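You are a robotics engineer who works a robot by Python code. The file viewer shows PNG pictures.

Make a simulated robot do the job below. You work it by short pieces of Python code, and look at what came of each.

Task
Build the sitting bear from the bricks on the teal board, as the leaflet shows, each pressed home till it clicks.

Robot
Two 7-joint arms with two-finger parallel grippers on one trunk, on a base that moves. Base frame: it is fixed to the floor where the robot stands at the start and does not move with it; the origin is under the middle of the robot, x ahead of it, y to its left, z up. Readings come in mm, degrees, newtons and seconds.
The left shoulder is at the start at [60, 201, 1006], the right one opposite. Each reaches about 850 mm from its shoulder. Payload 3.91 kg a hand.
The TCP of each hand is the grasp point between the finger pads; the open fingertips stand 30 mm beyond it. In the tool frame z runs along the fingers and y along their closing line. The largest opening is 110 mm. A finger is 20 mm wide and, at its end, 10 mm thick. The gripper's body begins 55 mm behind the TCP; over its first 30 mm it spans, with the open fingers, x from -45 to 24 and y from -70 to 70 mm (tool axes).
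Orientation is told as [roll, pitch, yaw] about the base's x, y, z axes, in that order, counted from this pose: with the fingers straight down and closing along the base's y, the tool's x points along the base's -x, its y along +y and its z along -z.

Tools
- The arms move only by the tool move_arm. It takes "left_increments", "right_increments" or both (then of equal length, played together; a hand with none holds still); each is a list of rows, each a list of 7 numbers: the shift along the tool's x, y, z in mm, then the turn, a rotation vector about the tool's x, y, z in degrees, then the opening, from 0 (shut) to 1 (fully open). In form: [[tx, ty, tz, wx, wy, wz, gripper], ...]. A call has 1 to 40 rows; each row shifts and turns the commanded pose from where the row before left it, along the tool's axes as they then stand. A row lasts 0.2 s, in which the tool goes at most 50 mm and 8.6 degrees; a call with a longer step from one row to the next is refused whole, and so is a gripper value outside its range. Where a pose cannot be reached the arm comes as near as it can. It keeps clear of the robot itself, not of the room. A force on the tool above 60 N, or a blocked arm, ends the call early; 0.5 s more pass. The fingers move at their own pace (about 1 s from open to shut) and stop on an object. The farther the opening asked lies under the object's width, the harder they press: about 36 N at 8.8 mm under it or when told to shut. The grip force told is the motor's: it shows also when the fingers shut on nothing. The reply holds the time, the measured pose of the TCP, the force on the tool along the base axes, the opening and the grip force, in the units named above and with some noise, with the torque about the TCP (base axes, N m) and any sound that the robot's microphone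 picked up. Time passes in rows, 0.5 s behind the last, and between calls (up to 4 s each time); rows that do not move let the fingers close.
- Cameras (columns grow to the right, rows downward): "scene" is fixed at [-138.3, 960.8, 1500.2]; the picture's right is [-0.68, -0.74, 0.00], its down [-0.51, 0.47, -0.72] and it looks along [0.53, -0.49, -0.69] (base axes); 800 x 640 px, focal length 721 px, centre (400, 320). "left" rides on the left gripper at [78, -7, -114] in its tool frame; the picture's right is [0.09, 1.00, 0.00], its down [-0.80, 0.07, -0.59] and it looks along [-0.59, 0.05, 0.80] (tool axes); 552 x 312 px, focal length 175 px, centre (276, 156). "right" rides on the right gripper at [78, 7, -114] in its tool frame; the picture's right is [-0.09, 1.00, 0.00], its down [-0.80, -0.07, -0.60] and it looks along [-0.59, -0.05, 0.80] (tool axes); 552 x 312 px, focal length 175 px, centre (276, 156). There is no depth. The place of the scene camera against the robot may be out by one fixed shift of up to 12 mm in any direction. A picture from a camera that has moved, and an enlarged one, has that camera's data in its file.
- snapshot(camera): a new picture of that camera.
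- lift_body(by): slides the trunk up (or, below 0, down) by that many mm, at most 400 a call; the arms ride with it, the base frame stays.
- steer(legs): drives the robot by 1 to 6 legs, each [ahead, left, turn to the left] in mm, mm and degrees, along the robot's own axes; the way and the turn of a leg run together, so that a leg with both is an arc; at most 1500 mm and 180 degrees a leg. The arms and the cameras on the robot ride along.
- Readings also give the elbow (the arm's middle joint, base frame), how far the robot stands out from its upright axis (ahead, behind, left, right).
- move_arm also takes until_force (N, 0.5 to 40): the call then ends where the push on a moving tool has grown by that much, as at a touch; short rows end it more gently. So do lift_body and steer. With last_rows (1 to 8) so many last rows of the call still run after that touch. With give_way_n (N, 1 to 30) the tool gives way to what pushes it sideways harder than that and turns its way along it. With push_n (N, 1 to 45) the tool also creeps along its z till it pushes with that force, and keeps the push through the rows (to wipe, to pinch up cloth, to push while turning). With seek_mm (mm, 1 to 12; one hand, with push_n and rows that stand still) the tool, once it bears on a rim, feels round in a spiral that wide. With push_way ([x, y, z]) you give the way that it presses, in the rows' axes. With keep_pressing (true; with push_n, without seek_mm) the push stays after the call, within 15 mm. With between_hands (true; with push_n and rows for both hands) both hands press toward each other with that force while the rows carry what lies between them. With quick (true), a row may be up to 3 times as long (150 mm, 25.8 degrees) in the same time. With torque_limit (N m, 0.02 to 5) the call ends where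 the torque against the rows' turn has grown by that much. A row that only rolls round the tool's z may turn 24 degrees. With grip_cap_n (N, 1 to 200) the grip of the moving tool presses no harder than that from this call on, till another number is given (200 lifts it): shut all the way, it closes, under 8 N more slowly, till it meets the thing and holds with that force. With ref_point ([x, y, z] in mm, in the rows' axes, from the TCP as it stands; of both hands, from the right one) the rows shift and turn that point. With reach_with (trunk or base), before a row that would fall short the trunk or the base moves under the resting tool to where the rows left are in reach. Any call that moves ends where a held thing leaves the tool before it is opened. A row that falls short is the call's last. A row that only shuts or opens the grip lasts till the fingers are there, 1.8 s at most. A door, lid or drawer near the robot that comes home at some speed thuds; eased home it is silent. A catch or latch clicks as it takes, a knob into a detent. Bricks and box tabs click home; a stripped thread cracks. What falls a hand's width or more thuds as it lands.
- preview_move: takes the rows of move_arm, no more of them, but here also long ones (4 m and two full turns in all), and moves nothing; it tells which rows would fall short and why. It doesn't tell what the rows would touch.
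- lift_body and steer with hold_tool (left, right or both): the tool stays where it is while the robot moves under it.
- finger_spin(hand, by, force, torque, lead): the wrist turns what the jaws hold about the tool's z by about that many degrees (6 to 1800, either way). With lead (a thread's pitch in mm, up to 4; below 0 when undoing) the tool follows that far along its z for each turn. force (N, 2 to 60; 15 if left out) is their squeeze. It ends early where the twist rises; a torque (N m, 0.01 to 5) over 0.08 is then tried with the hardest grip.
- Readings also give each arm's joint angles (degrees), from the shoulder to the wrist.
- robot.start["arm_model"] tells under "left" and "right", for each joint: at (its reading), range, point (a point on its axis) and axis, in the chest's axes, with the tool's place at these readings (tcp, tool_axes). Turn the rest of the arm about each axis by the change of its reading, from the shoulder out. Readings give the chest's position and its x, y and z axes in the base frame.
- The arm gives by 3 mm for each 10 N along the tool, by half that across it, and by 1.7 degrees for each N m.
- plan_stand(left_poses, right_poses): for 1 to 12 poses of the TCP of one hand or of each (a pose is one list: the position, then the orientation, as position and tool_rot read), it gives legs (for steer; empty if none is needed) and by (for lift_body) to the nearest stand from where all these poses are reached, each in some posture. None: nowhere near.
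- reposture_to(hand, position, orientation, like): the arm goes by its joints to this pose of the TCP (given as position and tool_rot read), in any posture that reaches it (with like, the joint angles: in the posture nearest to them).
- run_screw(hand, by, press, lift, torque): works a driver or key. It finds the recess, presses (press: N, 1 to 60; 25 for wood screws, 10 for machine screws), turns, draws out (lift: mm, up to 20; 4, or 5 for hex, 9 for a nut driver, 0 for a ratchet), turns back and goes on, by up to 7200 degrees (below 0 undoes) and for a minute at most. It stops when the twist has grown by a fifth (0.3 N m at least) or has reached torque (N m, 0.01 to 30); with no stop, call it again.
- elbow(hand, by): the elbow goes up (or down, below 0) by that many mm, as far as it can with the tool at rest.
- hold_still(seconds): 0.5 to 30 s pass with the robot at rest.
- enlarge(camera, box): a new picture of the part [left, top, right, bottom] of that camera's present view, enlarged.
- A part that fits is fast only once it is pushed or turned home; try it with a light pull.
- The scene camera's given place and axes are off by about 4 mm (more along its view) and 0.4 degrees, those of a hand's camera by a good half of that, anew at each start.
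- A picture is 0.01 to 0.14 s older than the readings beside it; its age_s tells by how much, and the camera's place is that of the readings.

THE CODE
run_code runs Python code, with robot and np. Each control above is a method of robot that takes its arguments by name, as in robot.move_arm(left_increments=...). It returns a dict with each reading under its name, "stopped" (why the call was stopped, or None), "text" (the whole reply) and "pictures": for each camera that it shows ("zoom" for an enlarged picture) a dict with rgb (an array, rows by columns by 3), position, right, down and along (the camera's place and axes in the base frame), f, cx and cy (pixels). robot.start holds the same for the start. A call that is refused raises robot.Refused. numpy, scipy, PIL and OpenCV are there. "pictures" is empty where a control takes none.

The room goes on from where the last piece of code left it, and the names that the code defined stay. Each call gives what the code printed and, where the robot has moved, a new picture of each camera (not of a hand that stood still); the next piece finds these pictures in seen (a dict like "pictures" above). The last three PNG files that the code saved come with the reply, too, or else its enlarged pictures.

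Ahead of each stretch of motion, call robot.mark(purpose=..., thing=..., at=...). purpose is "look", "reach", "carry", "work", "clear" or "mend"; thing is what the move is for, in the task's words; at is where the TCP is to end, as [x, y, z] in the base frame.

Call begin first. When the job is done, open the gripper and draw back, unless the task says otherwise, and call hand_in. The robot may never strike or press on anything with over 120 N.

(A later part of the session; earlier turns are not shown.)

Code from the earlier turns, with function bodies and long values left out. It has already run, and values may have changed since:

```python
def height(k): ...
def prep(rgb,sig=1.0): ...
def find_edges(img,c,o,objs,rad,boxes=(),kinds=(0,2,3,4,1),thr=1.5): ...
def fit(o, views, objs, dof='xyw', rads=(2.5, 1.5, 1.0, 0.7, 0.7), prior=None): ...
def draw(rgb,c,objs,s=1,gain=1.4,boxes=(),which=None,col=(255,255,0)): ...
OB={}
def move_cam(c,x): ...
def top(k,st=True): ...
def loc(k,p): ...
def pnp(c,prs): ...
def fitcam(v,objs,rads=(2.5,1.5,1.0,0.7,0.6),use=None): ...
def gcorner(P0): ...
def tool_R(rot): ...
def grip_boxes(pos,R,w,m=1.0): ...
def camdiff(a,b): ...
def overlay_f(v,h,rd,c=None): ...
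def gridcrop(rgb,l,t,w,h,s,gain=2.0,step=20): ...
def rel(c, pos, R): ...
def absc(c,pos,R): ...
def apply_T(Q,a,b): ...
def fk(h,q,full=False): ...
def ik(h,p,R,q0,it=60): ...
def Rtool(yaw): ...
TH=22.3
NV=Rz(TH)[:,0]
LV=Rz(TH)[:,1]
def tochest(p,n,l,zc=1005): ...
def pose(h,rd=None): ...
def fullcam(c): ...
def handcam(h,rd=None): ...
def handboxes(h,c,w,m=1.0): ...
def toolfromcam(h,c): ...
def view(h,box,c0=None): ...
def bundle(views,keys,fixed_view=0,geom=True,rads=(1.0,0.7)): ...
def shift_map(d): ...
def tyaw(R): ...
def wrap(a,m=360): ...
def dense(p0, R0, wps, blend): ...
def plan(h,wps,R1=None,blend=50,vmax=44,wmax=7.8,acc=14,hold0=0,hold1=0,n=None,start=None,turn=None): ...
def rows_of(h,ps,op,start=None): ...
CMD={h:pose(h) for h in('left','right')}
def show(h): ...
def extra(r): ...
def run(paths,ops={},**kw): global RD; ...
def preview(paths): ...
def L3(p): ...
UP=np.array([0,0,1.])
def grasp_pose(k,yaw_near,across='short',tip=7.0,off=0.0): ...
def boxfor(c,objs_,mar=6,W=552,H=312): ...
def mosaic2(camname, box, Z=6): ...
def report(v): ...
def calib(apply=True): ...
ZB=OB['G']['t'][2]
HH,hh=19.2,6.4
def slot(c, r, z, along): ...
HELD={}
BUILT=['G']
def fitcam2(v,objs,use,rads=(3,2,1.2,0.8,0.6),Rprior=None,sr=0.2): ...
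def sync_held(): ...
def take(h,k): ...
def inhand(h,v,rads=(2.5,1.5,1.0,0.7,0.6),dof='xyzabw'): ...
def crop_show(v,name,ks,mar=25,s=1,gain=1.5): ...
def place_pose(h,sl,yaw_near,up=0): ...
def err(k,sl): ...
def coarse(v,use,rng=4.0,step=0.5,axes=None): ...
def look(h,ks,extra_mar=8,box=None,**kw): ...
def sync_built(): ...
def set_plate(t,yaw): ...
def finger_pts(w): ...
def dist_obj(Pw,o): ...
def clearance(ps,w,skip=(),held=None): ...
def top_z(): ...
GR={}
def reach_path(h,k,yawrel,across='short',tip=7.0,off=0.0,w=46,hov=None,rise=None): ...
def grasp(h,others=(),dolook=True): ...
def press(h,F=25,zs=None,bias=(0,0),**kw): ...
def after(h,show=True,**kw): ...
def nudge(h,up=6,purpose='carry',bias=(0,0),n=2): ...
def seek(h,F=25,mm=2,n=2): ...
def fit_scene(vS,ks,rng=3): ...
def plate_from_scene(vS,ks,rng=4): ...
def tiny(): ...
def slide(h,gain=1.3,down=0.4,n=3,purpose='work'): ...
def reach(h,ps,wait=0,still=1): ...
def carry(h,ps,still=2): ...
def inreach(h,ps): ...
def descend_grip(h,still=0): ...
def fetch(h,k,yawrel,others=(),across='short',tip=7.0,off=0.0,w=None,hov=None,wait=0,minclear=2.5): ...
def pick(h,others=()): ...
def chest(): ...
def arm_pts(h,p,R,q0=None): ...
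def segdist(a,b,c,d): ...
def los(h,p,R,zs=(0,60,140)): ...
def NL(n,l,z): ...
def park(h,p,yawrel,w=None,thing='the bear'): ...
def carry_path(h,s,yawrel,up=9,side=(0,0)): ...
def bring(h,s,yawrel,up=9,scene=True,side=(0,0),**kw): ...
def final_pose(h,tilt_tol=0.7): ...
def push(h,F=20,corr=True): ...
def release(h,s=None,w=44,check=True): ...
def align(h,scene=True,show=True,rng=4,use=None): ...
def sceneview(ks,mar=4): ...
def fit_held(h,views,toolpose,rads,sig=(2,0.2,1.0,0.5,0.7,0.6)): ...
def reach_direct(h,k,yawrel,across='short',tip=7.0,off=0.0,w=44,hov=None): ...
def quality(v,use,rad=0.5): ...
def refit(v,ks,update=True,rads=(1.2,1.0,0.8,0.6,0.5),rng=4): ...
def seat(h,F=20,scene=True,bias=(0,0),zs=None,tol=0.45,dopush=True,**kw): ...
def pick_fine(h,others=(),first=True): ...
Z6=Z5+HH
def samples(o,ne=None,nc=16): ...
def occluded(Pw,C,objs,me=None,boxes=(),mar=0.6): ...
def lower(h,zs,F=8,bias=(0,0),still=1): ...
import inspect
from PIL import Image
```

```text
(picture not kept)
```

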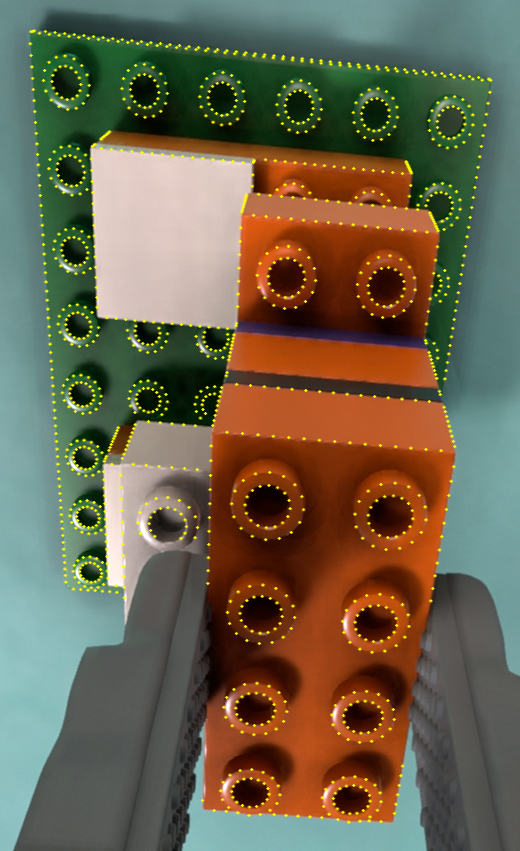

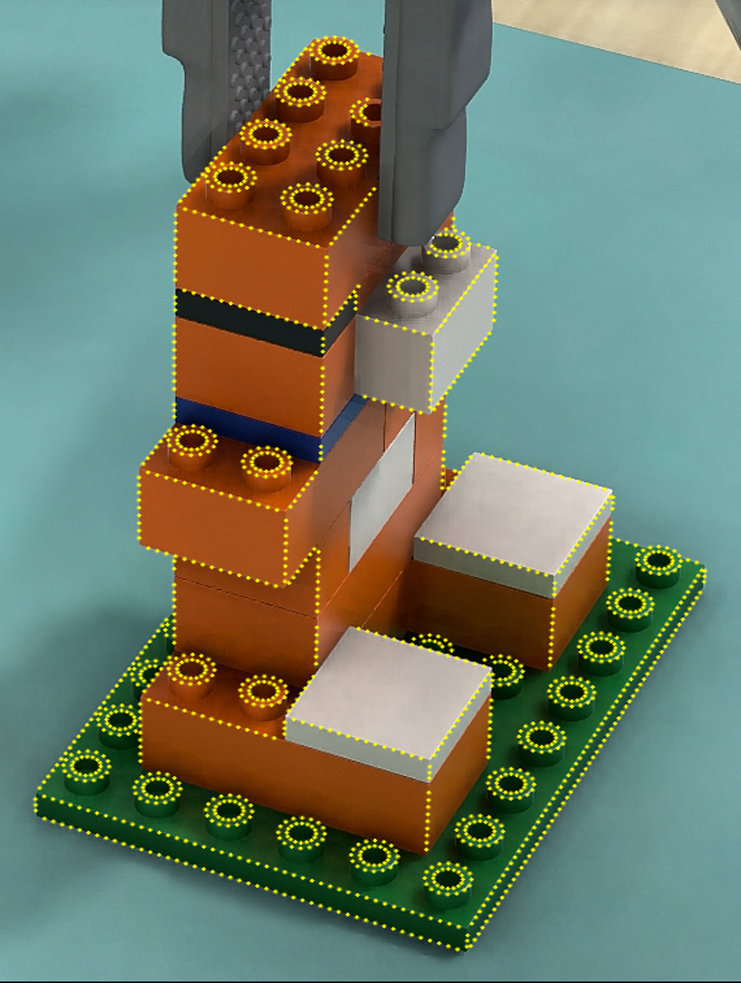

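```python
release('left')
vS=sceneview(['KT'],12);crop_show(vS,'c.png',['KT'],12,1.0)
ps=reach_path('left','KT',-43,'long',1.9,4.6,44,14.5)
print(inreach('left',ps))
for p,R in ps: print(p.round(1),round(tyaw(R)-TH,1))
```

```text
left 295.8 pos [503.5 326.5 901.6] rot [0.4, -0.4, -68.1] meas-cmd [ 1.76 -0.04 -0.47] [-0.15  0.2  -0.09] F [-0.2, 0.3, -0.7] T [0.0, 0.01, -0.01] w 44.3 g 0.0
   >> left joints allow a turn about the tool's z of: [160.0, -250.0]
 plate by scene (1616, 0.077) moved [0.37 0.27 0.  ] 0.02 now [487.4 322.  747.7] 111.94
 finger clearance (5.3, 'O24c', 0)
KT yawrel -42.6 rows 18 path clear (5.4, 'O24c', 0) grasp clear (1000000000.0, None, None)
 preview: every row is in reach
True
[501.7 326.5 911.6] -90.3
[501.2 329.4 934.4] -89.9
[495.  361.1 946.7] -88.1
[486.9 403.1 946.2] -85.4
[478.8 444.6 939.7] -82.3
[470.9 485.5 929.9] -78.7
[462.9 526.5 920.2] -74.9
[455.  567.4 910.5] -70.8
[447.  608.4 900.8] -66.7
[439.1 649.3 891. ] -62.5
[431.1 690.3 881.3] -58.5
[423.2 731.2 871.6] -54.6
[415.2 772.2 861.8] -51.0
[407.3 813.1 852.1] -47.8
[399.3 854.1 842.4] -45.1
[394.2 880.1 822.5] -43.3
[393.9 882.  801.6] -42.6
[393.9 882.  794.1] -42.6
at 296 s; pictures: scene, left, b.png, c.png
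```

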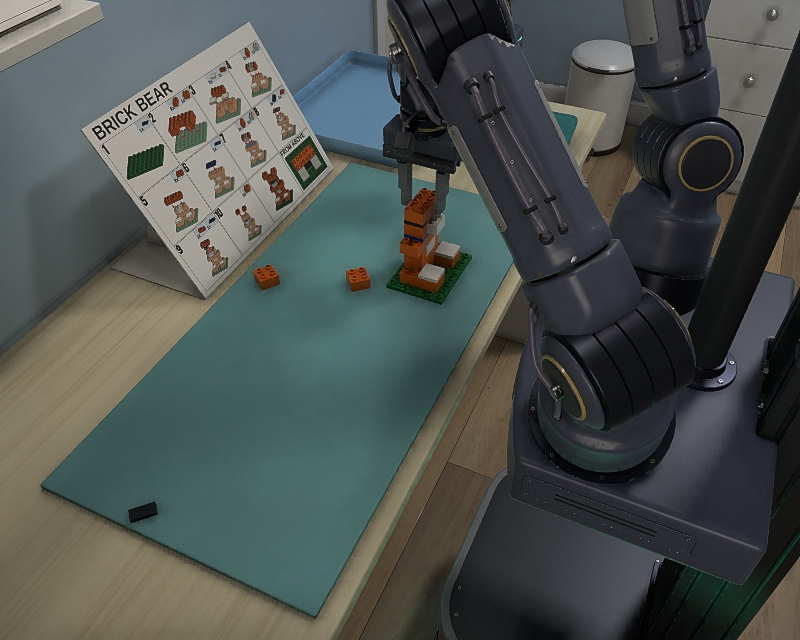

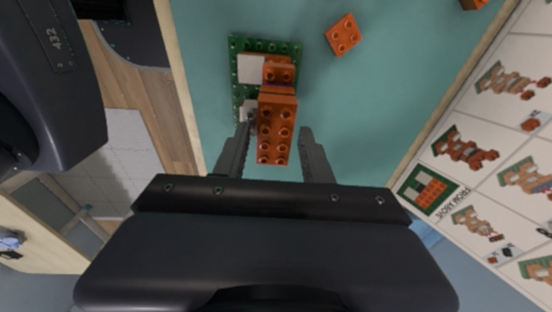

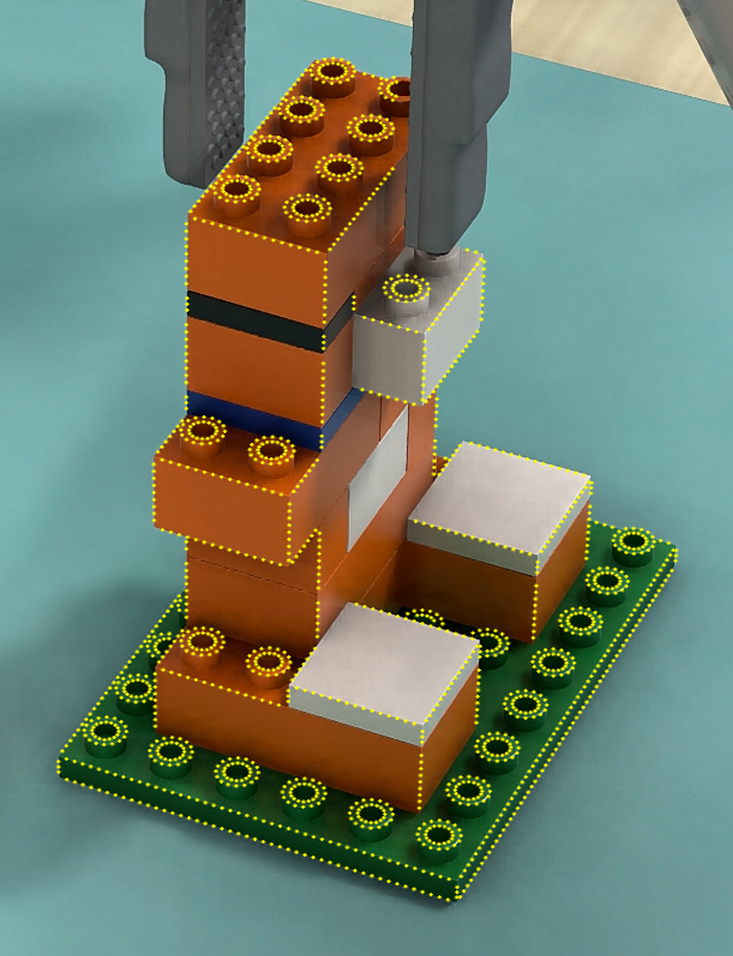

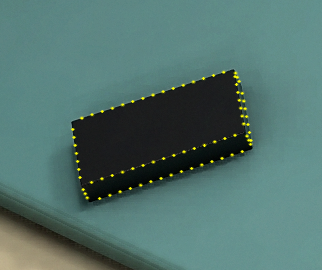

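```python
reach('left',ps,wait=0)
v=look('left',['KT'],rng=6);crop_show(v,'c.png',['KT'],12)
```

```text
left 300.6 pos [397.7 880.  795. ] rot [-0.1, -0.1, -20.9] meas-cmd [ 3.83 -2.    0.86] [-0.13 -0.06 -0.59] F [0.8, 0.2, 0.6] T [-0.01, 0.01, 0.0] w 44.3 g 0.0
   >> left joints allow a turn about the tool's z of: [130.0, -270.0]
 look left (64, 0.033) [45, 45, 45] vis-cmd [ 2.99 -1.49  1.44] vis-read [-0.84  0.52  0.57] [-0.01 -0.01  0.  ]
at 301 s; pictures: scene, left, c.png
```

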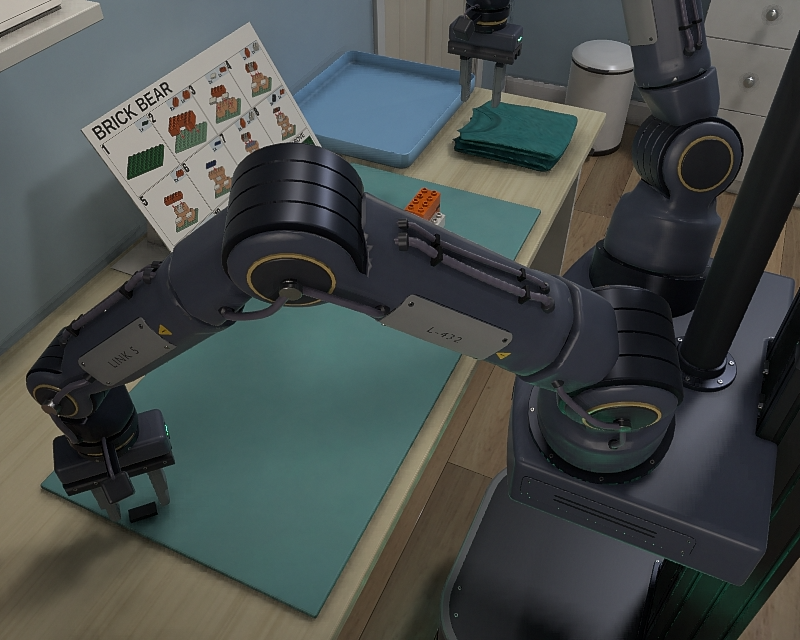

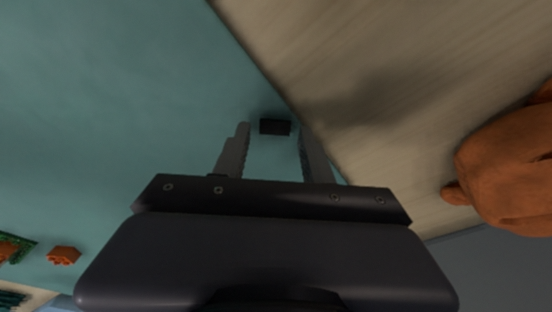

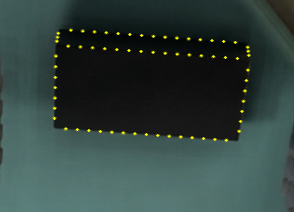

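```python
pick_fine('left',first=False)
print(HELD['left'])
```

```text
left 301.4 pos [395.2 882.2 780.3] rot [-0.2, 0.3, -20.1] meas-cmd [ 1.33  0.2  -0.84] [-0.08  0.35  0.21] F [0.9, 0.3, 0.0] T [0.03, -0.02, -0.02] w 44.3 g 0.0
   >> left joints allow a turn about the tool's z of: [130.0, -270.0]
 look left (65, 0.037) [40, 40, 40] vis-cmd [ 0.73  0.34 -0.83] vis-read [-0.59  0.14  0.  ] [ 0.   -0.05 -0.04]
 to go (tool axes) [ 0.57 -0.57  0.67]
left 302.3 pos [394.1 881.9 778.9] rot [-0.2, 0.3, -20.1] meas-cmd [ 0.23 -0.1  -0.74] [-0.    0.05  0.04] F [0.4, 0.0, 2.0] T [0.04, -0.03, 0.01] w 31.2 g 35.7
   >> left joints allow a turn about the tool's z of: [130.0, -270.0]
 in hand KT (45, 0.028, array([-4.98, -0.  , 31.48]), array([-0.07,  0.33,  0.17]))
('KT', array([-4.98292447, -0.00007243, 31.47659758]), array([[ 0.00296611, -0.99997867, -0.0058187 ],
       [-0.99999486, -0.00295898, -0.00123381],
       [ 0.00121656,  0.00582233, -0.99998231]]))
at 302 s; pictures: scene, left, c.png
```

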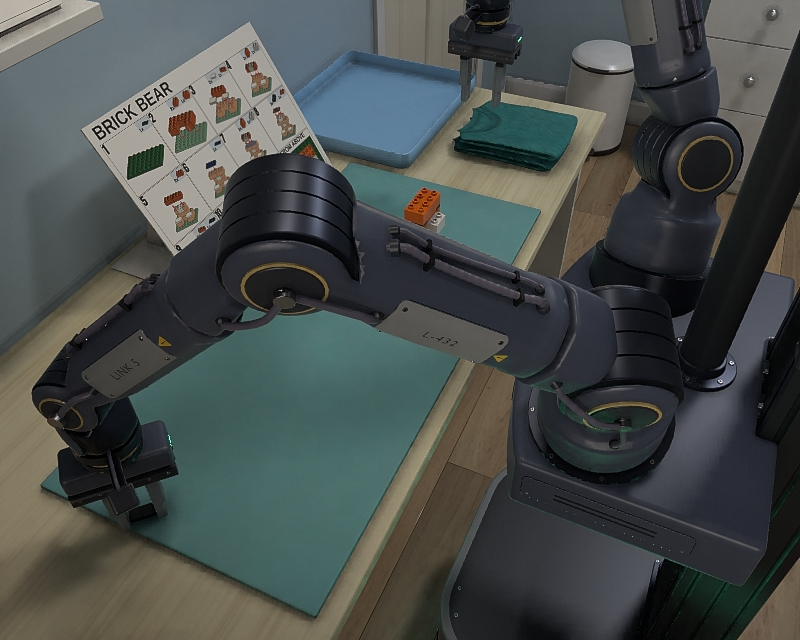

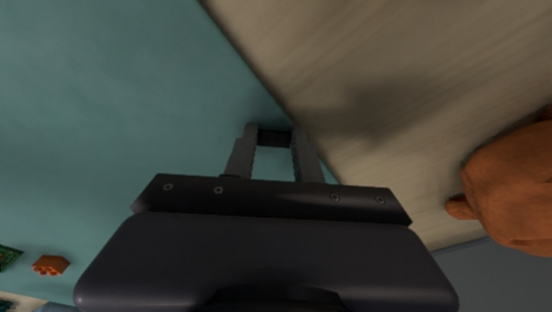

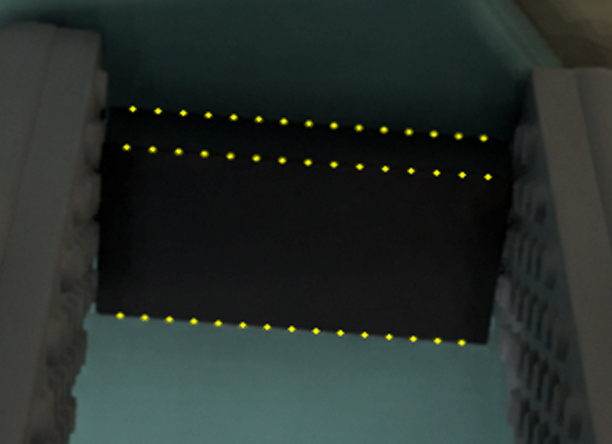

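```python
ps=carry_path('left',(3.5,2,Z6,'u'),0,up=12,side=(0,7))
print(inreach('left',ps))
g=OB['G']['R'];pp=place_pose('left',slot(3.5,2,Z6,'u'),TH)
for p,R in ps: print((g.T@(p-pp[0])).round(1),round(tyaw(R)-TH,1),clearance([(p,R)],31,held=HELD['left']))
```

```text
KT yawrel -0.2 rows 18 path clear [29.8, 17.6, 13.9, 7.3, 7.3] (29.8, 'O24c', 13) fingers at home (1.5, 'W23', 0) open (2.0, 'O24c', 0)
 preview: every row is in reach
True
[ 554.3 -135.7  -98.7] -42.4 (1000000000.0, None, None)
[ 553.5 -135.5  -75.4] -42.2 (1000000000.0, None, None)
[ 528.7 -129.1  -52. ] -40.6 (1000000000.0, None, None)
[ 487.8 -118.6  -42.7] -38.2 (1000000000.0, None, None)
[ 446.9 -108.1  -33.4] -35.3 (1000000000.0, None, None)
[406.  -97.5 -24.1] -32.1 (1000000000.0, None, None)
[365.1 -87.  -14.8] -28.6 (1000000000.0, None, None)
[324.2 -76.5  -5.5] -25.0 (1000000000.0, None, None)
[283.3 -65.9   3.8] -21.2 (1000000000.0, None, None)
[242.4 -55.4  13.1] -17.4 (1000000000.0, None, None)
[201.5 -44.9  22.4] -13.8 (148.0, 'O22b', 0)
[160.6 -34.3  31.7] -10.3 (104.0, 'O23b', 0)
[119.7 -23.8  40.9] -7.1 (63.5, 'O24c', 0)
[ 78.3 -13.1  46.9] -4.3 (29.9, 'O24c', 0)
[36.4 -2.4 47.2] -1.9 (17.6, 'O24c', 0)
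[ 4.3  5.9 39.9] -0.4 (13.9, 'O24c', 0)
[-0.   7.  19.6] -0.2 (7.3, 'O24c', 0)
[-0.  7. 12.] -0.2 (7.3, 'O24c', 0)
at 302 s; pictures: scene
```

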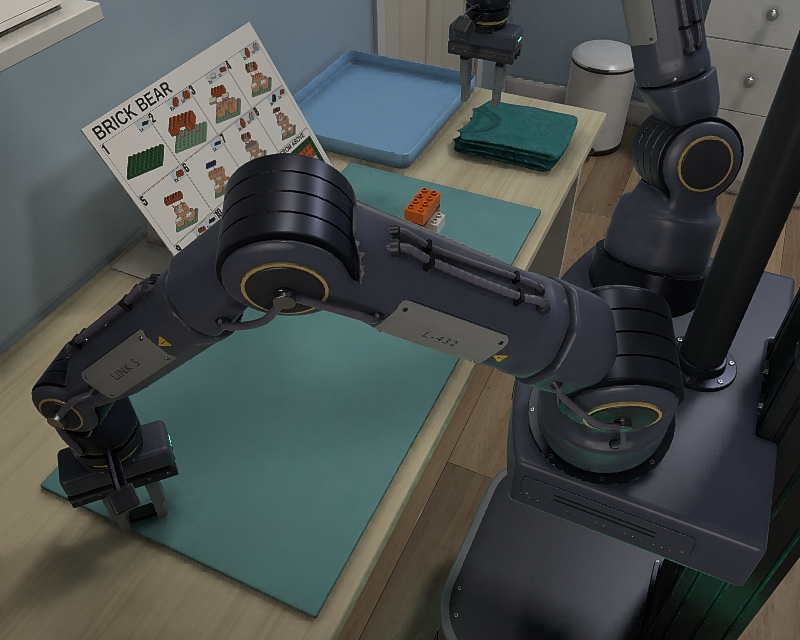

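```python
h='left';p0=CMD[h][0];G_=lambda a,b,c:pp[0]+g@np.array([a,b,0.])+UP*c
wp=[np.r_[p0[:2],p0[2]+48],G_(110,11,40),G_(0,8,40),G_(0,7.5,11)]
ps=plan(h,wp,pp[1],blend=26,hold0=26,hold1=40,turn=wrap(tyaw(pp[1])-TH)-wrap(tyaw(CMD[h][1])-TH))
for p,R in ps[-7:]: print((g.T@(p-pp[0])).round(1),round(tyaw(R)-TH,1),clearance([(p,R)],31,held=HELD['left']))
assert inreach(h,ps) and clearance(ps,31,held=HELD[h])[0]>6.5
carry(h,ps);e=align(h)
```

```text
[167.8  -8.1  27. ] -9.3 (107.6, 'O23b', 0)
[127.8   5.   35.9] -6.1 (71.2, 'O24c', 0)
[85.5 10.3 40. ] -3.4 (35.1, 'O24c', 0)
[42.5  9.2 40. ] -1.1 (17.0, 'O24c', 0)
[ 8.1  8.2 36.6] -0.2 (13.6, 'O24c', 0)
[-0.   7.6 18.5] -0.2 (8.0, 'O24c', 0)
[-0.   7.5 11. ] -0.2 (6.9, 'W23', 0)
 preview: every row is in reach
left 307.2 pos [469.3 315.5 897. ] rot [0.0, -0.4, 22.2] meas-cmd [ 1.13  1.15 -1.98] [ 0.09 -0.04  0.09] F [0.0, 0.9, 1.0] T [0.01, -0.01, 0.02] w 31.3 g 36.1
   >> left joints allow a turn about the tool's z of: [260.0, -160.0]
 plate by scene (1482, 0.068) moved [-0.01  0.    0.  ] 0.0 now [487.3 322.1 747.7] 111.95
 in hand KT (45, 0.032, array([-5.15, -0.  , 31.81]), array([-0.07, -0.55,  0.1 ]))
 look left (1175, 0.069) [823, 823, 823] vis-cmd [ 0.3   1.69 -1.96] vis-read [-0.82  0.54  0.02] [0.14 0.16 0.05]
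 joint (51, 0.029, array([-5.21, -0.  , 31.89]), array([-0.07, -0.63,  0.15]))
  KT off slot (left, front, up) [1.61 6.37 8.62] yaw,tilts [ 0.15 -0.26 -0.93]
at 307 s; pictures: scene, left, a.png, b.png
```

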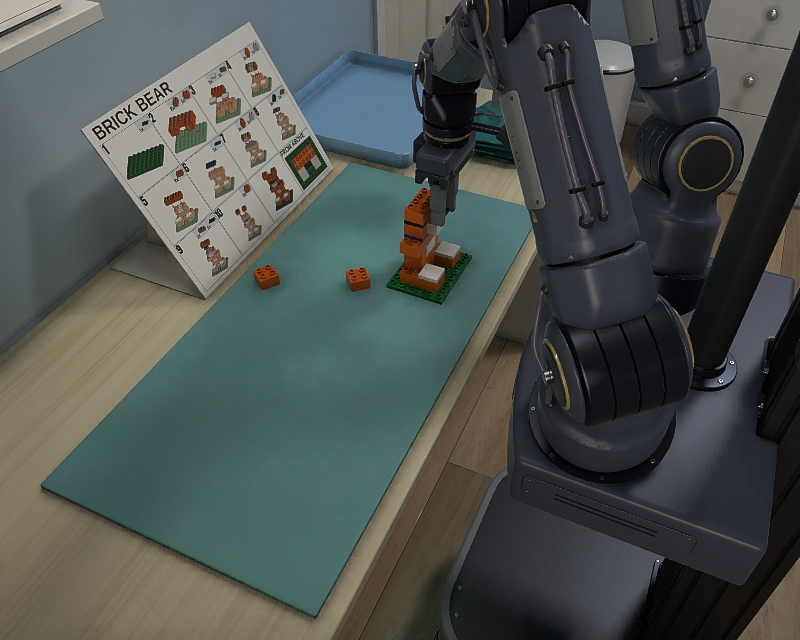

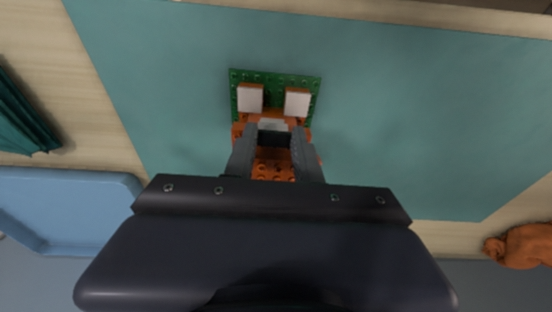

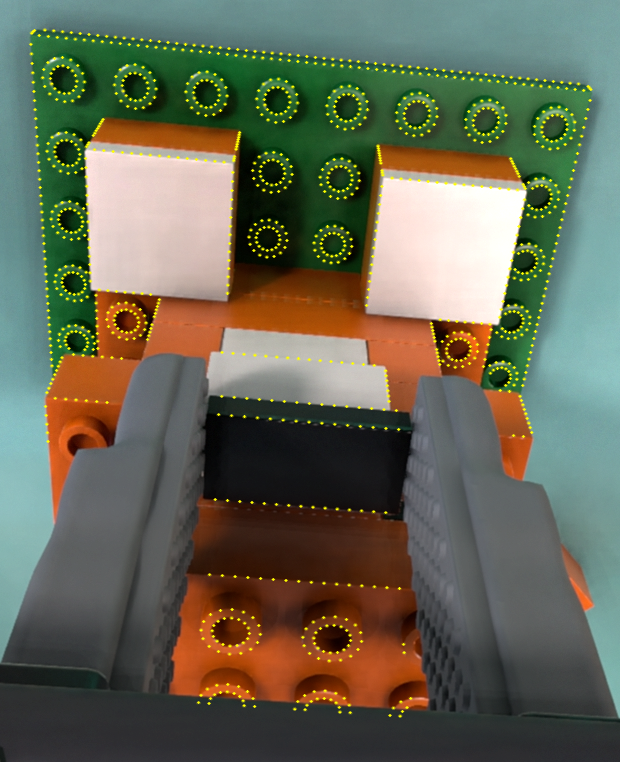

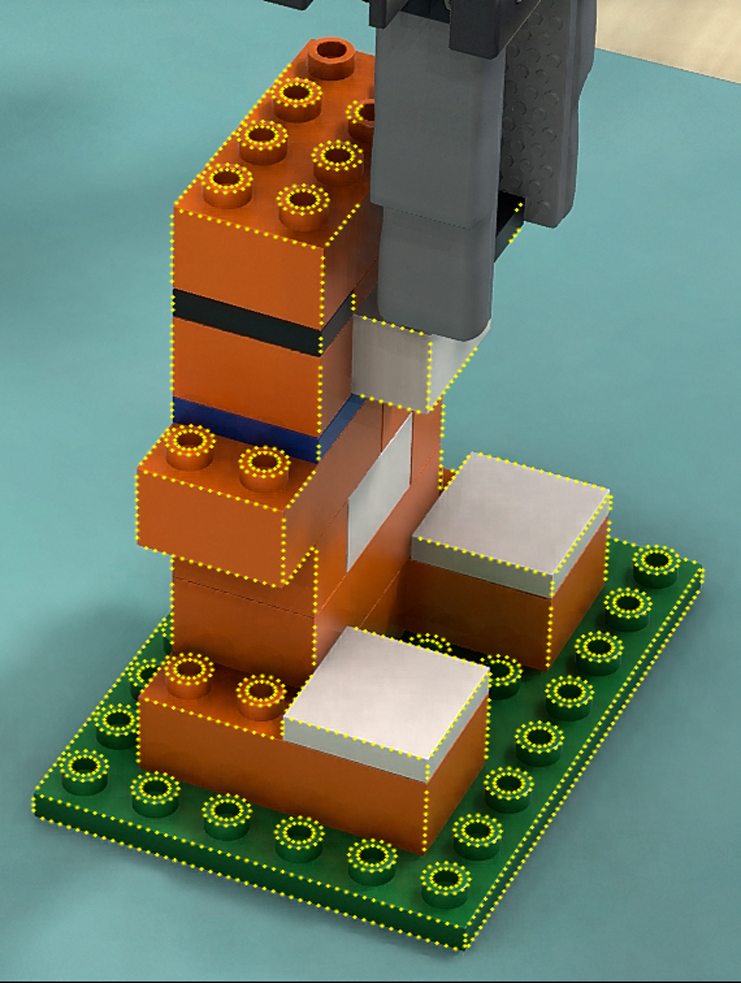

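```python
HELD['left']=('KT',np.array([-5.0,0.0,31.5]),np.array([[ 0.00296611, -0.99997867, -0.0058187 ],[-0.99999486, -0.00295898, -0.00123381],[ 0.00121656,  0.00582233, -0.99998231]]))
sync_held();print(err('KT',slot(3.5,2,Z6,'u')))
HI=[0,0.7]
ok=seat('left',F=12,zs=[7.4,6.3,5.2,4.3,3.4,2.6])
```

```text
KT off slot (left, front, up) [1.61 6.58 9.01] yaw,tilts [ 0.13 -0.26  0.03]
(array([1.60753889, 6.58166774, 9.01301664]), array([ 0.13052443, -0.25820497,  0.03117204]))
left 309.5 pos [474.3 315.3 891.9] rot [0.1, -0.3, 22.2] meas-cmd [-0.88 -1.71  1.29] [-0.08 -0.03 -0.05] F [0.1, -0.3, 0.4] T [0.01, -0.03, 0.0] w 31.3 g 36.3
STOPPED stopped in row 7 (left hand): the force on the tool changed by as much as was asked; the commanded pose now lies on the row's line, as far along as the tool got
   >> left joints allow a turn about the tool's z of: [260.0, -160.0] | stopped in row 7 (left hand): the force on the tool changed by as much as was asked; the commanded pose now lies on the row's line, as far along as the tool got
 plate by scene (1435, 0.066) moved [-0.64 -0.18  0.  ] -0.13 now [486.7 321.9 747.7] 111.82
 look left (1224, 0.071) [860, 860, 860] vis-cmd [-0.42  0.25  0.42] vis-read [-0.42  0.25  0.42] [0.1  0.06 0.03]
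 joint (52, 0.028, array([-4.99, -0.  , 31.49]), array([-0.2 , -0.49,  0.36]))
  KT off slot (left, front, up) [-0.95  1.11  4.32] yaw,tilts [ 0.05 -0.42 -0.77]
left 311.0 pos [476.1 318.7 891.4] rot [-0.2, 0.5, 22.3] meas-cmd [1.24 1.48 0.53] [-0.    0.01  0.12] F [0.9, 0.2, -1.5] T [0.02, 0.03, -0.02] w 31.3 g 35.8
STOPPED stopped in row 4 (left hand): the force on the tool changed by as much as was asked; the commanded pose now lies on the row's line, as far along as the tool got
   >> left joints allow a turn about the tool's z of: [260.0, -160.0] | stopped in row 4 (left hand): the force on the tool changed by as much as was asked; the commanded pose now lies on the row's line, as far along as the tool got
 plate by scene (1398, 0.066) moved [0.72 1.   0.  ] -0.03 now [487.4 322.9 747.7] 111.78
 look left (1211, 0.074) [844, 844, 844] vis-cmd [-0.64 -0.7  -0.21] vis-read [-0.64 -0.7  -0.21] [ 0.14  0.07 -0.08]
 joint (55, 0.039, array([-4.86, -0.  , 31.24]), array([-0.08, -0.56,  0.22]))
  KT off slot (left, front, up) [-0.07  0.34  3.36] yaw,tilts [ 0.22 -0.03 -0.05]
left 312.8 pos [476.8 317.  887.2] rot [-0.2, 0.4, 22.3] meas-cmd [ 1.34 -1.    6.81] [-0.1  -0.17  0.08] F [0.7, -0.8, -0.4] T [0.01, -0.03, -0.02] w 31.3 g 36.2
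STOPPED stopped in row 6 (left hand): the force on the tool changed by as much as was asked; the commanded pose now lies on the row's line, as far along as the tool got
   >> left joints allow a turn about the tool's z of: [260.0, -160.0] | heard: click | stopped in row 6 (left hand): the force on the tool changed by as much as was asked; the commanded pose now lies on the row's line, as far along as the tool got
 plate by scene (1393, 0.062) moved [ 0.8  -0.04  0.  ] 0.03 now [488.2 322.8 747.7] 111.81
 look left (1173, 0.071) [817, 817, 817] vis-cmd [-0.47  0.95  1.02] vis-read [-0.47  0.95  1.02] [ 0.12  0.24 -0.08]
 joint (54, 0.042, array([-4.88, -0.  , 31.36]), array([-0.22, -0.27,  0.47]))
  KT off slot (left, front, up) [-0.08  0.3   0.28] yaw,tilts [-0.05 -0.22  0.31]
CLICK True
at 313 s; pictures: scene, left, z.png, a.png, b.png
```

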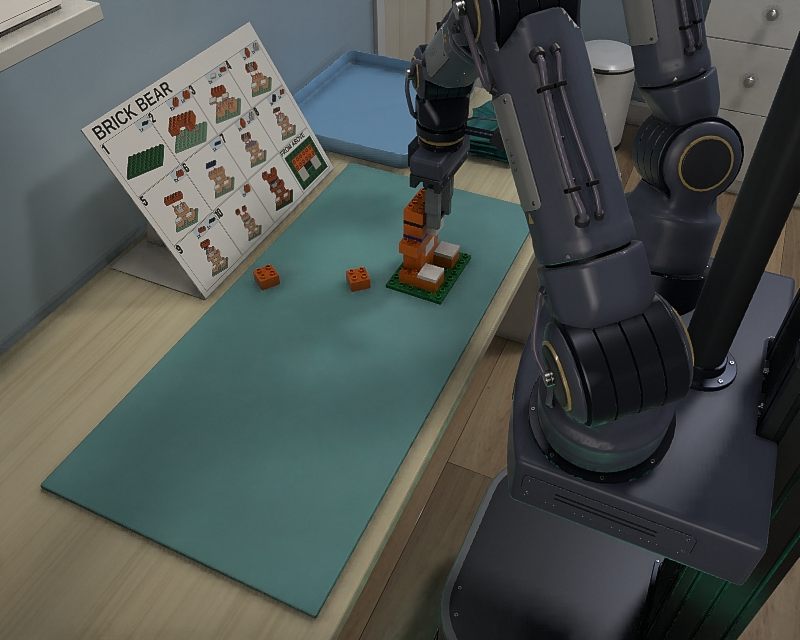

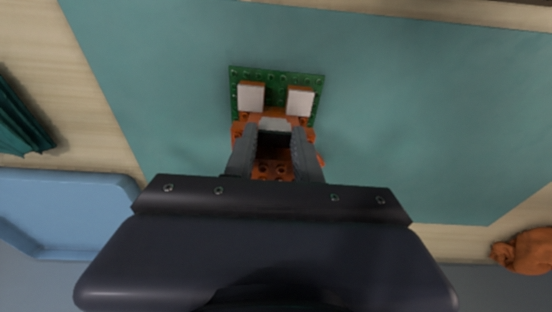

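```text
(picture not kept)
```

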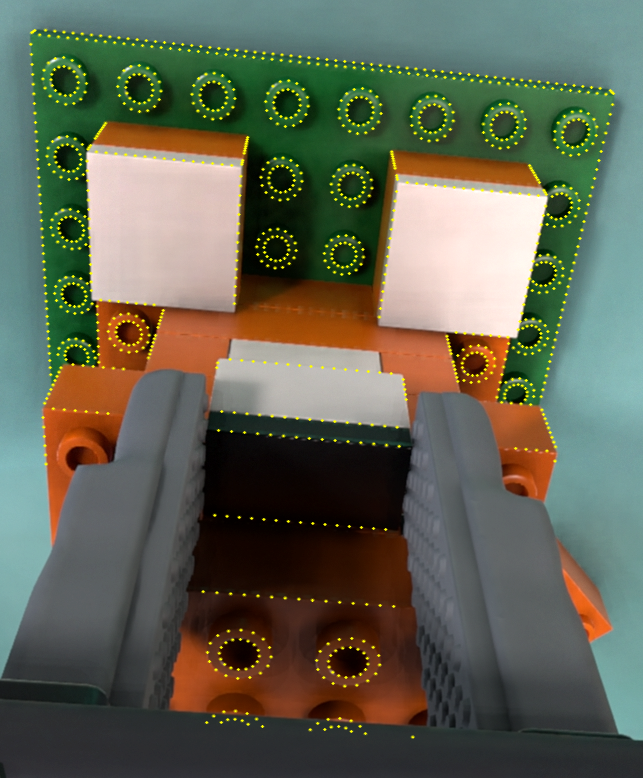

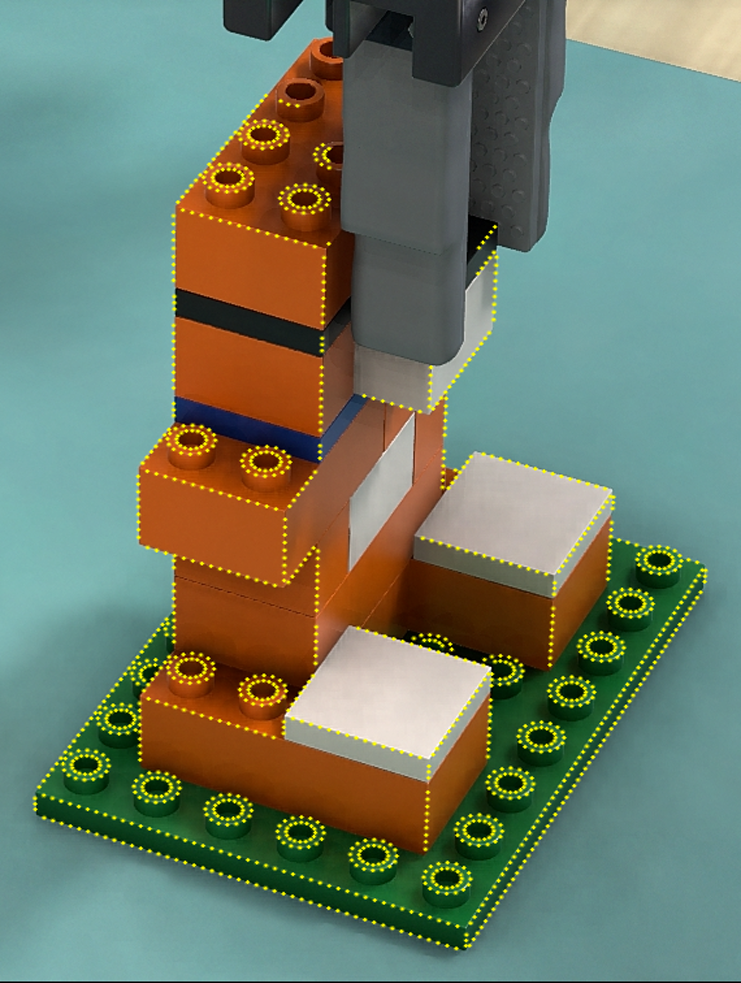

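```python
release('left')
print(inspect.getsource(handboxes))
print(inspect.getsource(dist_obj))
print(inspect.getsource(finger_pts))
print(CMD['left'][0],pose('left')[0])
```

```text
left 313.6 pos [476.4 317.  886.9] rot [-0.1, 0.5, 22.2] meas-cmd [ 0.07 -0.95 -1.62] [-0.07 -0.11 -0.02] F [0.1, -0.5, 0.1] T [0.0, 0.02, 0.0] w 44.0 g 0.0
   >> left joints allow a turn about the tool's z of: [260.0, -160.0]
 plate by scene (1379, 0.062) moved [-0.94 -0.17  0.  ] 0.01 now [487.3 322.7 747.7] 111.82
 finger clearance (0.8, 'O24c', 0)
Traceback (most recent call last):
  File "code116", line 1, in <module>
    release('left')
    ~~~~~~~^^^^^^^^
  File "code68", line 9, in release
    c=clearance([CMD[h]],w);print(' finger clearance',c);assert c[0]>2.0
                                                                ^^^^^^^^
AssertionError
at 314 s; pictures: scene, left, b.png
```

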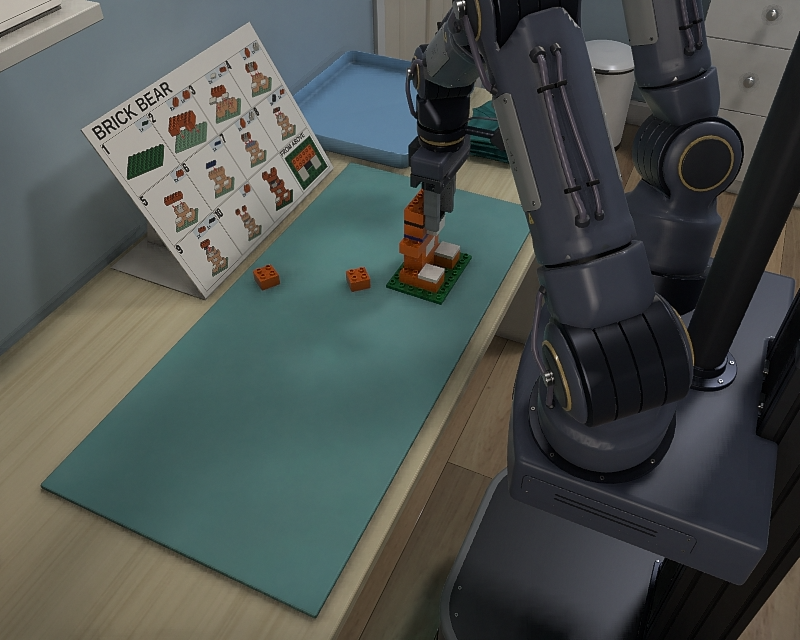

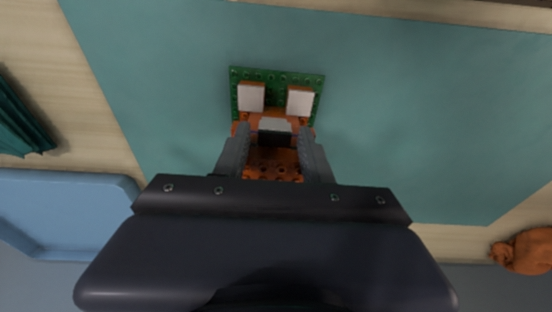

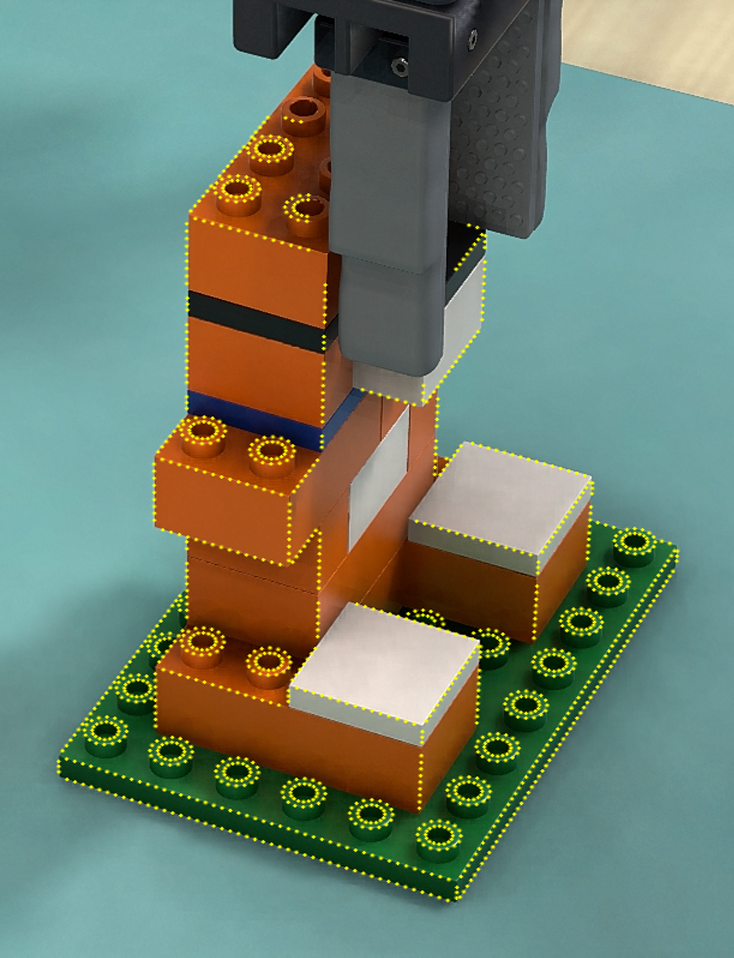

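```python
print(CMD['left'][0],pose('left')[0],BUILT[-3:],HELD)
S=seen['scene']
def ray(u,v): return np.array(S['position']),np.array(S['along'])+(u-S['cx'])/S['f']*np.array(S['right'])+(v-S['cy'])/S['f']*np.array(S['down'])
for u,v in [(205,297),(333,170)]:
    o,d=ray(u,v);P=o+d*(ZB-3-o[2])/d[2];print(P.round(0),'n',P@NV,'l',P@LV)
for u,v,l in [(82,129,None),(249,23,None)]:
    o,d=ray(u,v);o2,d2=ray(*{82:(205,297),249:(333,170)}[u]);P2=o2+d2*(ZB-3-o2[2])/d2[2]
    P=o+d*((P2-o)@LV)/(d@LV);print('top',P.round(0),'n',P@NV)
for k in ['O22a','O22b']: print(k,OB[k]['t']@NV,OB[k]['t']@LV)
```

```text
[476.32581374 317.95201678 888.52125235] [476.4 317.  886.9] ['KP2', 'O24c', 'KT'] {}
[690. 614. 745.] n 871.6935323991155 l 305.80819587723516
[843. 233. 745.] n 868.5072898976438 l -104.0464002000965
top [ 829.  670. 1001.] n 1021.1512044054288
top [ 981.  290. 1004.] n 1017.9660967859166
O22a 800.532400547439 244.89859036470662
O22b 665.5404749564157 187.5821845736161
at 314 s; pictures: none, as the robot has not moved
```

```python
def boxpts(lo,hi,st=7):
    ax=[np.linspace(a,b,max(2,int((b-a)/st)+1)) for a,b in zip(lo,hi)]
    P=np.stack(np.meshgrid(*ax),-1).reshape(-1,3)
    return P[np.any((P==lo)|(P==hi),axis=1)]
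BODY=np.vstack([boxpts(np.array([-45,-70,-85.]),np.array([24,70,-55.])),boxpts(np.array([-55,-70,-140.]),np.array([55,70,-85.])),boxpts(np.array([55,-30,-140.]),np.array([110,30,-90.]))])
def bodyclear(ps):
    best=(1e9,)
    for i,(p,R) in enumerate(ps):
        Pw=BODY@R.T+p
        for k in BUILT:
            d=dist_obj(Pw,OB[k])
            if d<best[0]: best=(round(float(d),1),k,i)
        d=((870+0.584*(Pw[:,2]-745)-Pw@NV)*0.863).min()
        if d<best[0]: best=(round(float(d),1),'leaflet',i)
    return best
for k,ys,off in [('O22b',(-46,-136,44),8),('O22a',(-34,-124),-8)]:
    for y in ys:
        gp=grasp_pose(k,TH+y,'short',7,off);print(k,y,gp[0].round(1),bodyclear([gp]),clearance([gp],44,(k,)))
h='left';g=OB['G']['R'];k='O22b'
gp=grasp_pose(k,TH-136,'short',7,8);GR[h]=(k,tyaw(gp[1]),'short',7,8,44)
hov=height('b')+4.3+8-7
p0=CMD[h][0];z=top_z()+30+18
wp=[p0+g@[0,14,0]+UP*8,np.r_[(p0+g@[12,16,0])[:2],z],np.r_[gp[0][:2],z-10],gp[0]+UP*hov]
ps=plan(h,wp,gp[1],blend=28,hold0=22,hold1=40,turn=wrap(tyaw(gp[1])-TH)-wrap(tyaw(CMD[h][1])-TH))
for p,R in ps: print((g.T@(p-p0)).round(1),round(tyaw(R)-TH,1),clearance([(p,R)],44),bodyclear([(p,R)]))
print(inreach(h,ps))
```

```text
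O22b -46 [537.3 429.3 784.7] (2.6, 'O24c', 0) (8.3, 'G', 0)
O22b -136 [547.8 433.4 784.7] (25.7, 'O24c', 0) (36.8, 'G', 0)
O22b 44 [541.3 418.8 784.7] (-7.3, 'O24c', 0) (20.8, 'G', 0)
O22a -34 [655.6 528.8 784.7] (36.1, 'leaflet', 0) (1000000000.0, None, None)
O22a -124 [646.1 522.5 784.7] (49.8, 'leaflet', 0) (95.0, 'O22b', 0)
[0.2 8.2 5.2] -0.1 (6.0, 'KT', 0) (62.0, 'O24c', 0)
[ 4.4 14.6 21.9] -2.1 (16.0, 'O24c', 0) (78.7, 'O24c', 0)
[10.5 13.1 37. ] -8.7 (18.0, 'O24c', 0) (93.8, 'O24c', 0)
[19.   2.4 43.9] -16.4 (18.9, 'O24c', 0) (100.7, 'O24c', 0)
[25.8 -9.2 44.2] -24.1 (18.1, 'O24c', 0) (101.1, 'O24c', 0)
[ 31.7 -20.   43.3] -31.8 (15.6, 'O24c', 0) (100.2, 'O24c', 0)
[ 37.3 -30.2  42.5] -39.5 (14.8, 'O24c', 0) (99.5, 'O24c', 0)
[ 42.6 -40.   41.7] -47.2 (14.1, 'O24c', 0) (98.7, 'O24c', 0)
[ 47.8 -49.4  41. ] -54.9 (13.3, 'O24c', 0) (98.1, 'O24c', 0)
[ 52.9 -58.7  40.3] -62.6 (12.6, 'O24c', 0) (97.4, 'O24c', 0)
[ 57.9 -67.9  39.5] -70.3 (15.2, 'O24c', 0) (96.7, 'O24c', 0)
[ 63.  -77.1  38.8] -78.0 (21.3, 'O24c', 0) (96.0, 'O24c', 0)
[ 68.1 -86.5  38. ] -85.7 (29.8, 'O24c', 0) (95.3, 'O24c', 0)
[ 73.2 -95.8  35.4] -93.4 (39.8, 'O24c', 0) (92.8, 'O24c', 0)
[  77.6 -103.8   28.8] -101.1 (49.6, 'O24c', 0) (87.5, 'O24c', 0)
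[  80.1 -108.4   18.1] -108.8 (57.4, 'O24c', 0) (79.8, 'O24c', 0)
[  80.6 -109.3    5.2] -116.5 (59.4, 'O23b', 0) (70.7, 'O24c', 0)
[  80.6 -109.3   -9.3] -124.2 (56.5, 'O23b', 0) (60.9, 'O24c', 0)
[  80.6 -109.3  -26.8] -131.9 (57.5, 'O23b', 0) (49.0, 'O24c', 0)
[  80.6 -109.3  -50.5] -136.3 (38.2, 'O22b', 0) (37.3, 'O24c', 0)
[  80.6 -109.3  -72. ] -136.3 (18.0, 'O22b', 0) (32.3, 'O24c', 0)
[  80.6 -109.3  -79.7] -136.3 (12.1, 'O22b', 0) (28.3, 'O24c', 0)
 preview: every row is in reach
True
at 314 s; pictures: scene
```

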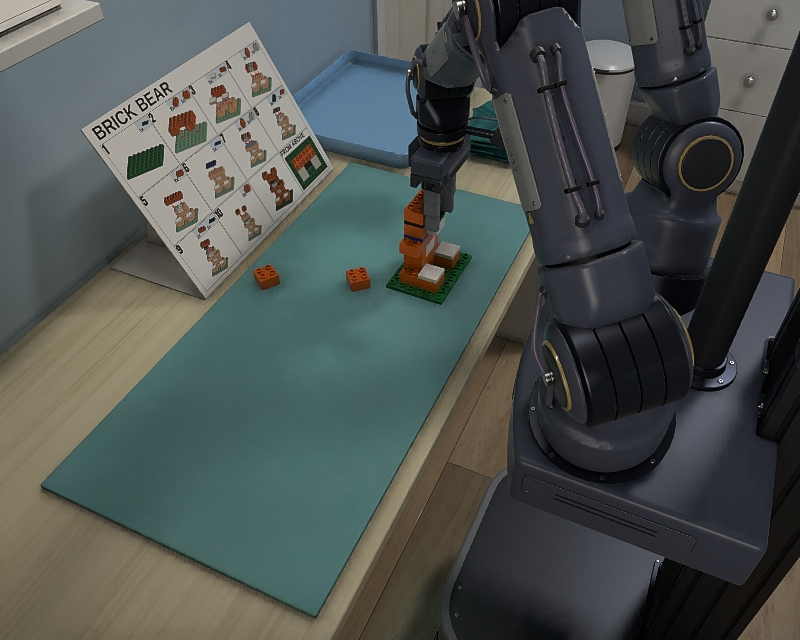

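```python
z=top_z()+30+22
wp=[p0+g@[0,14,0]+UP*8,np.r_[(p0+g@[12,16,0])[:2],z],np.r_[gp[0][:2],z-4],gp[0]+UP*hov]
ps=plan(h,wp,gp[1],blend=28,hold0=22,hold1=40,turn=wrap(tyaw(gp[1])-TH)-wrap(tyaw(CMD[h][1])-TH))
print(len(ps),clearance(ps[1:],44),bodyclear(ps));assert inreach(h,ps)
reach(h,ps)
v=look(h,['O22b','G'],rng=5);crop_show(v,'c.png',['O22b','G'],12)
print(bodyclear([CMD[h]]))
```

```text
22 (12.1, 'O22b', 20) (28.3, 'O24c', 21)
 preview: every row is in reach
left 318.4 pos [547.5 433.5 806.6] rot [0.2, 0.0, -114.0] meas-cmd [-0.34  0.09 -2.24] [-0.08 -0.18 -0.03] F [0.6, 0.0, 0.3] T [0.0, -0.03, 0.0] w 44.0 g 0.1
   >> left joints allow a turn about the tool's z of: [100.0, -310.0]
 look left (367, 0.068) [264, 264, 264] vis-cmd [-0.12  0.62 -0.77] vis-read [0.21 0.52 1.47] [ 0.17 -0.25  0.1 ]
(28.0, 'O24c', 0)
at 318 s; pictures: scene, left, c.png
```

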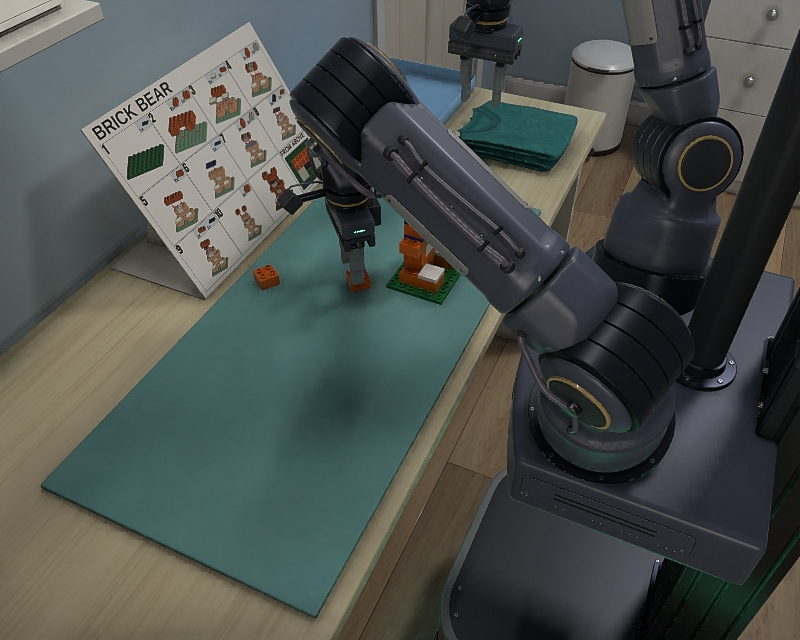

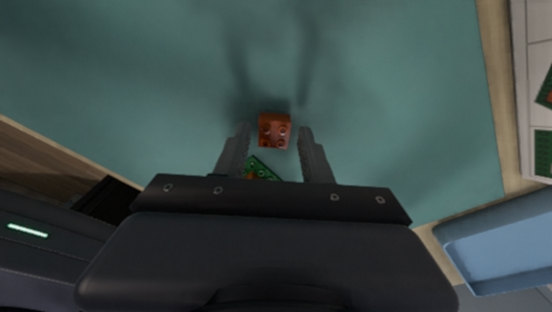

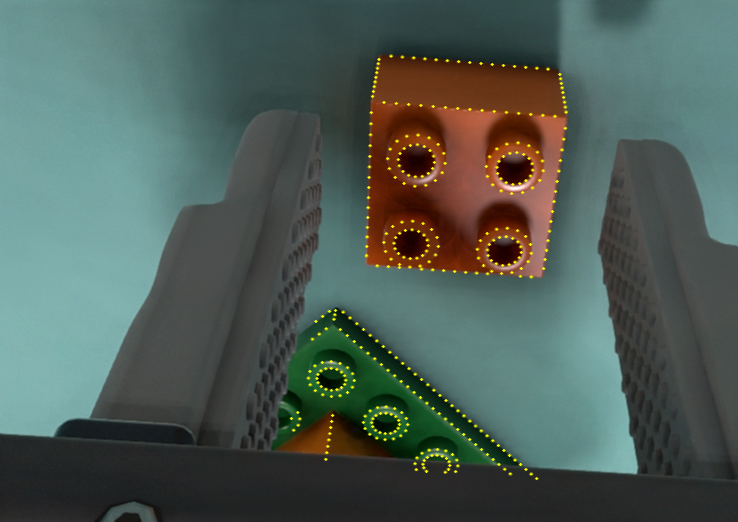

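```python
descend_grip(h)
r=robot.enlarge(camera='scene',box=[250,160,310,220]);Image.fromarray(r['pictures']['zoom']['rgb']).save('l0.png')
print(HELD)
```

```text
left 320.0 pos [547.6 432.2 784.6] rot [0.1, -0.1, -114.1] meas-cmd [-0.24 -1.21 -0.14] [-0.13 -0.05 -0.13] F [-0.1, -0.2, 0.4] T [0.01, 0.02, -0.01] w 30.5 g 36.4
   >> left joints allow a turn about the tool's z of: [100.0, -310.0]
{'left': ('O22b', array([-8., -0., 37.]), array([[-0., -1.,  0.],
       [-1.,  0.,  0.],
       [ 0.,  0., -1.]]))}
at 320 s; pictures: scene, left, l0.png
```

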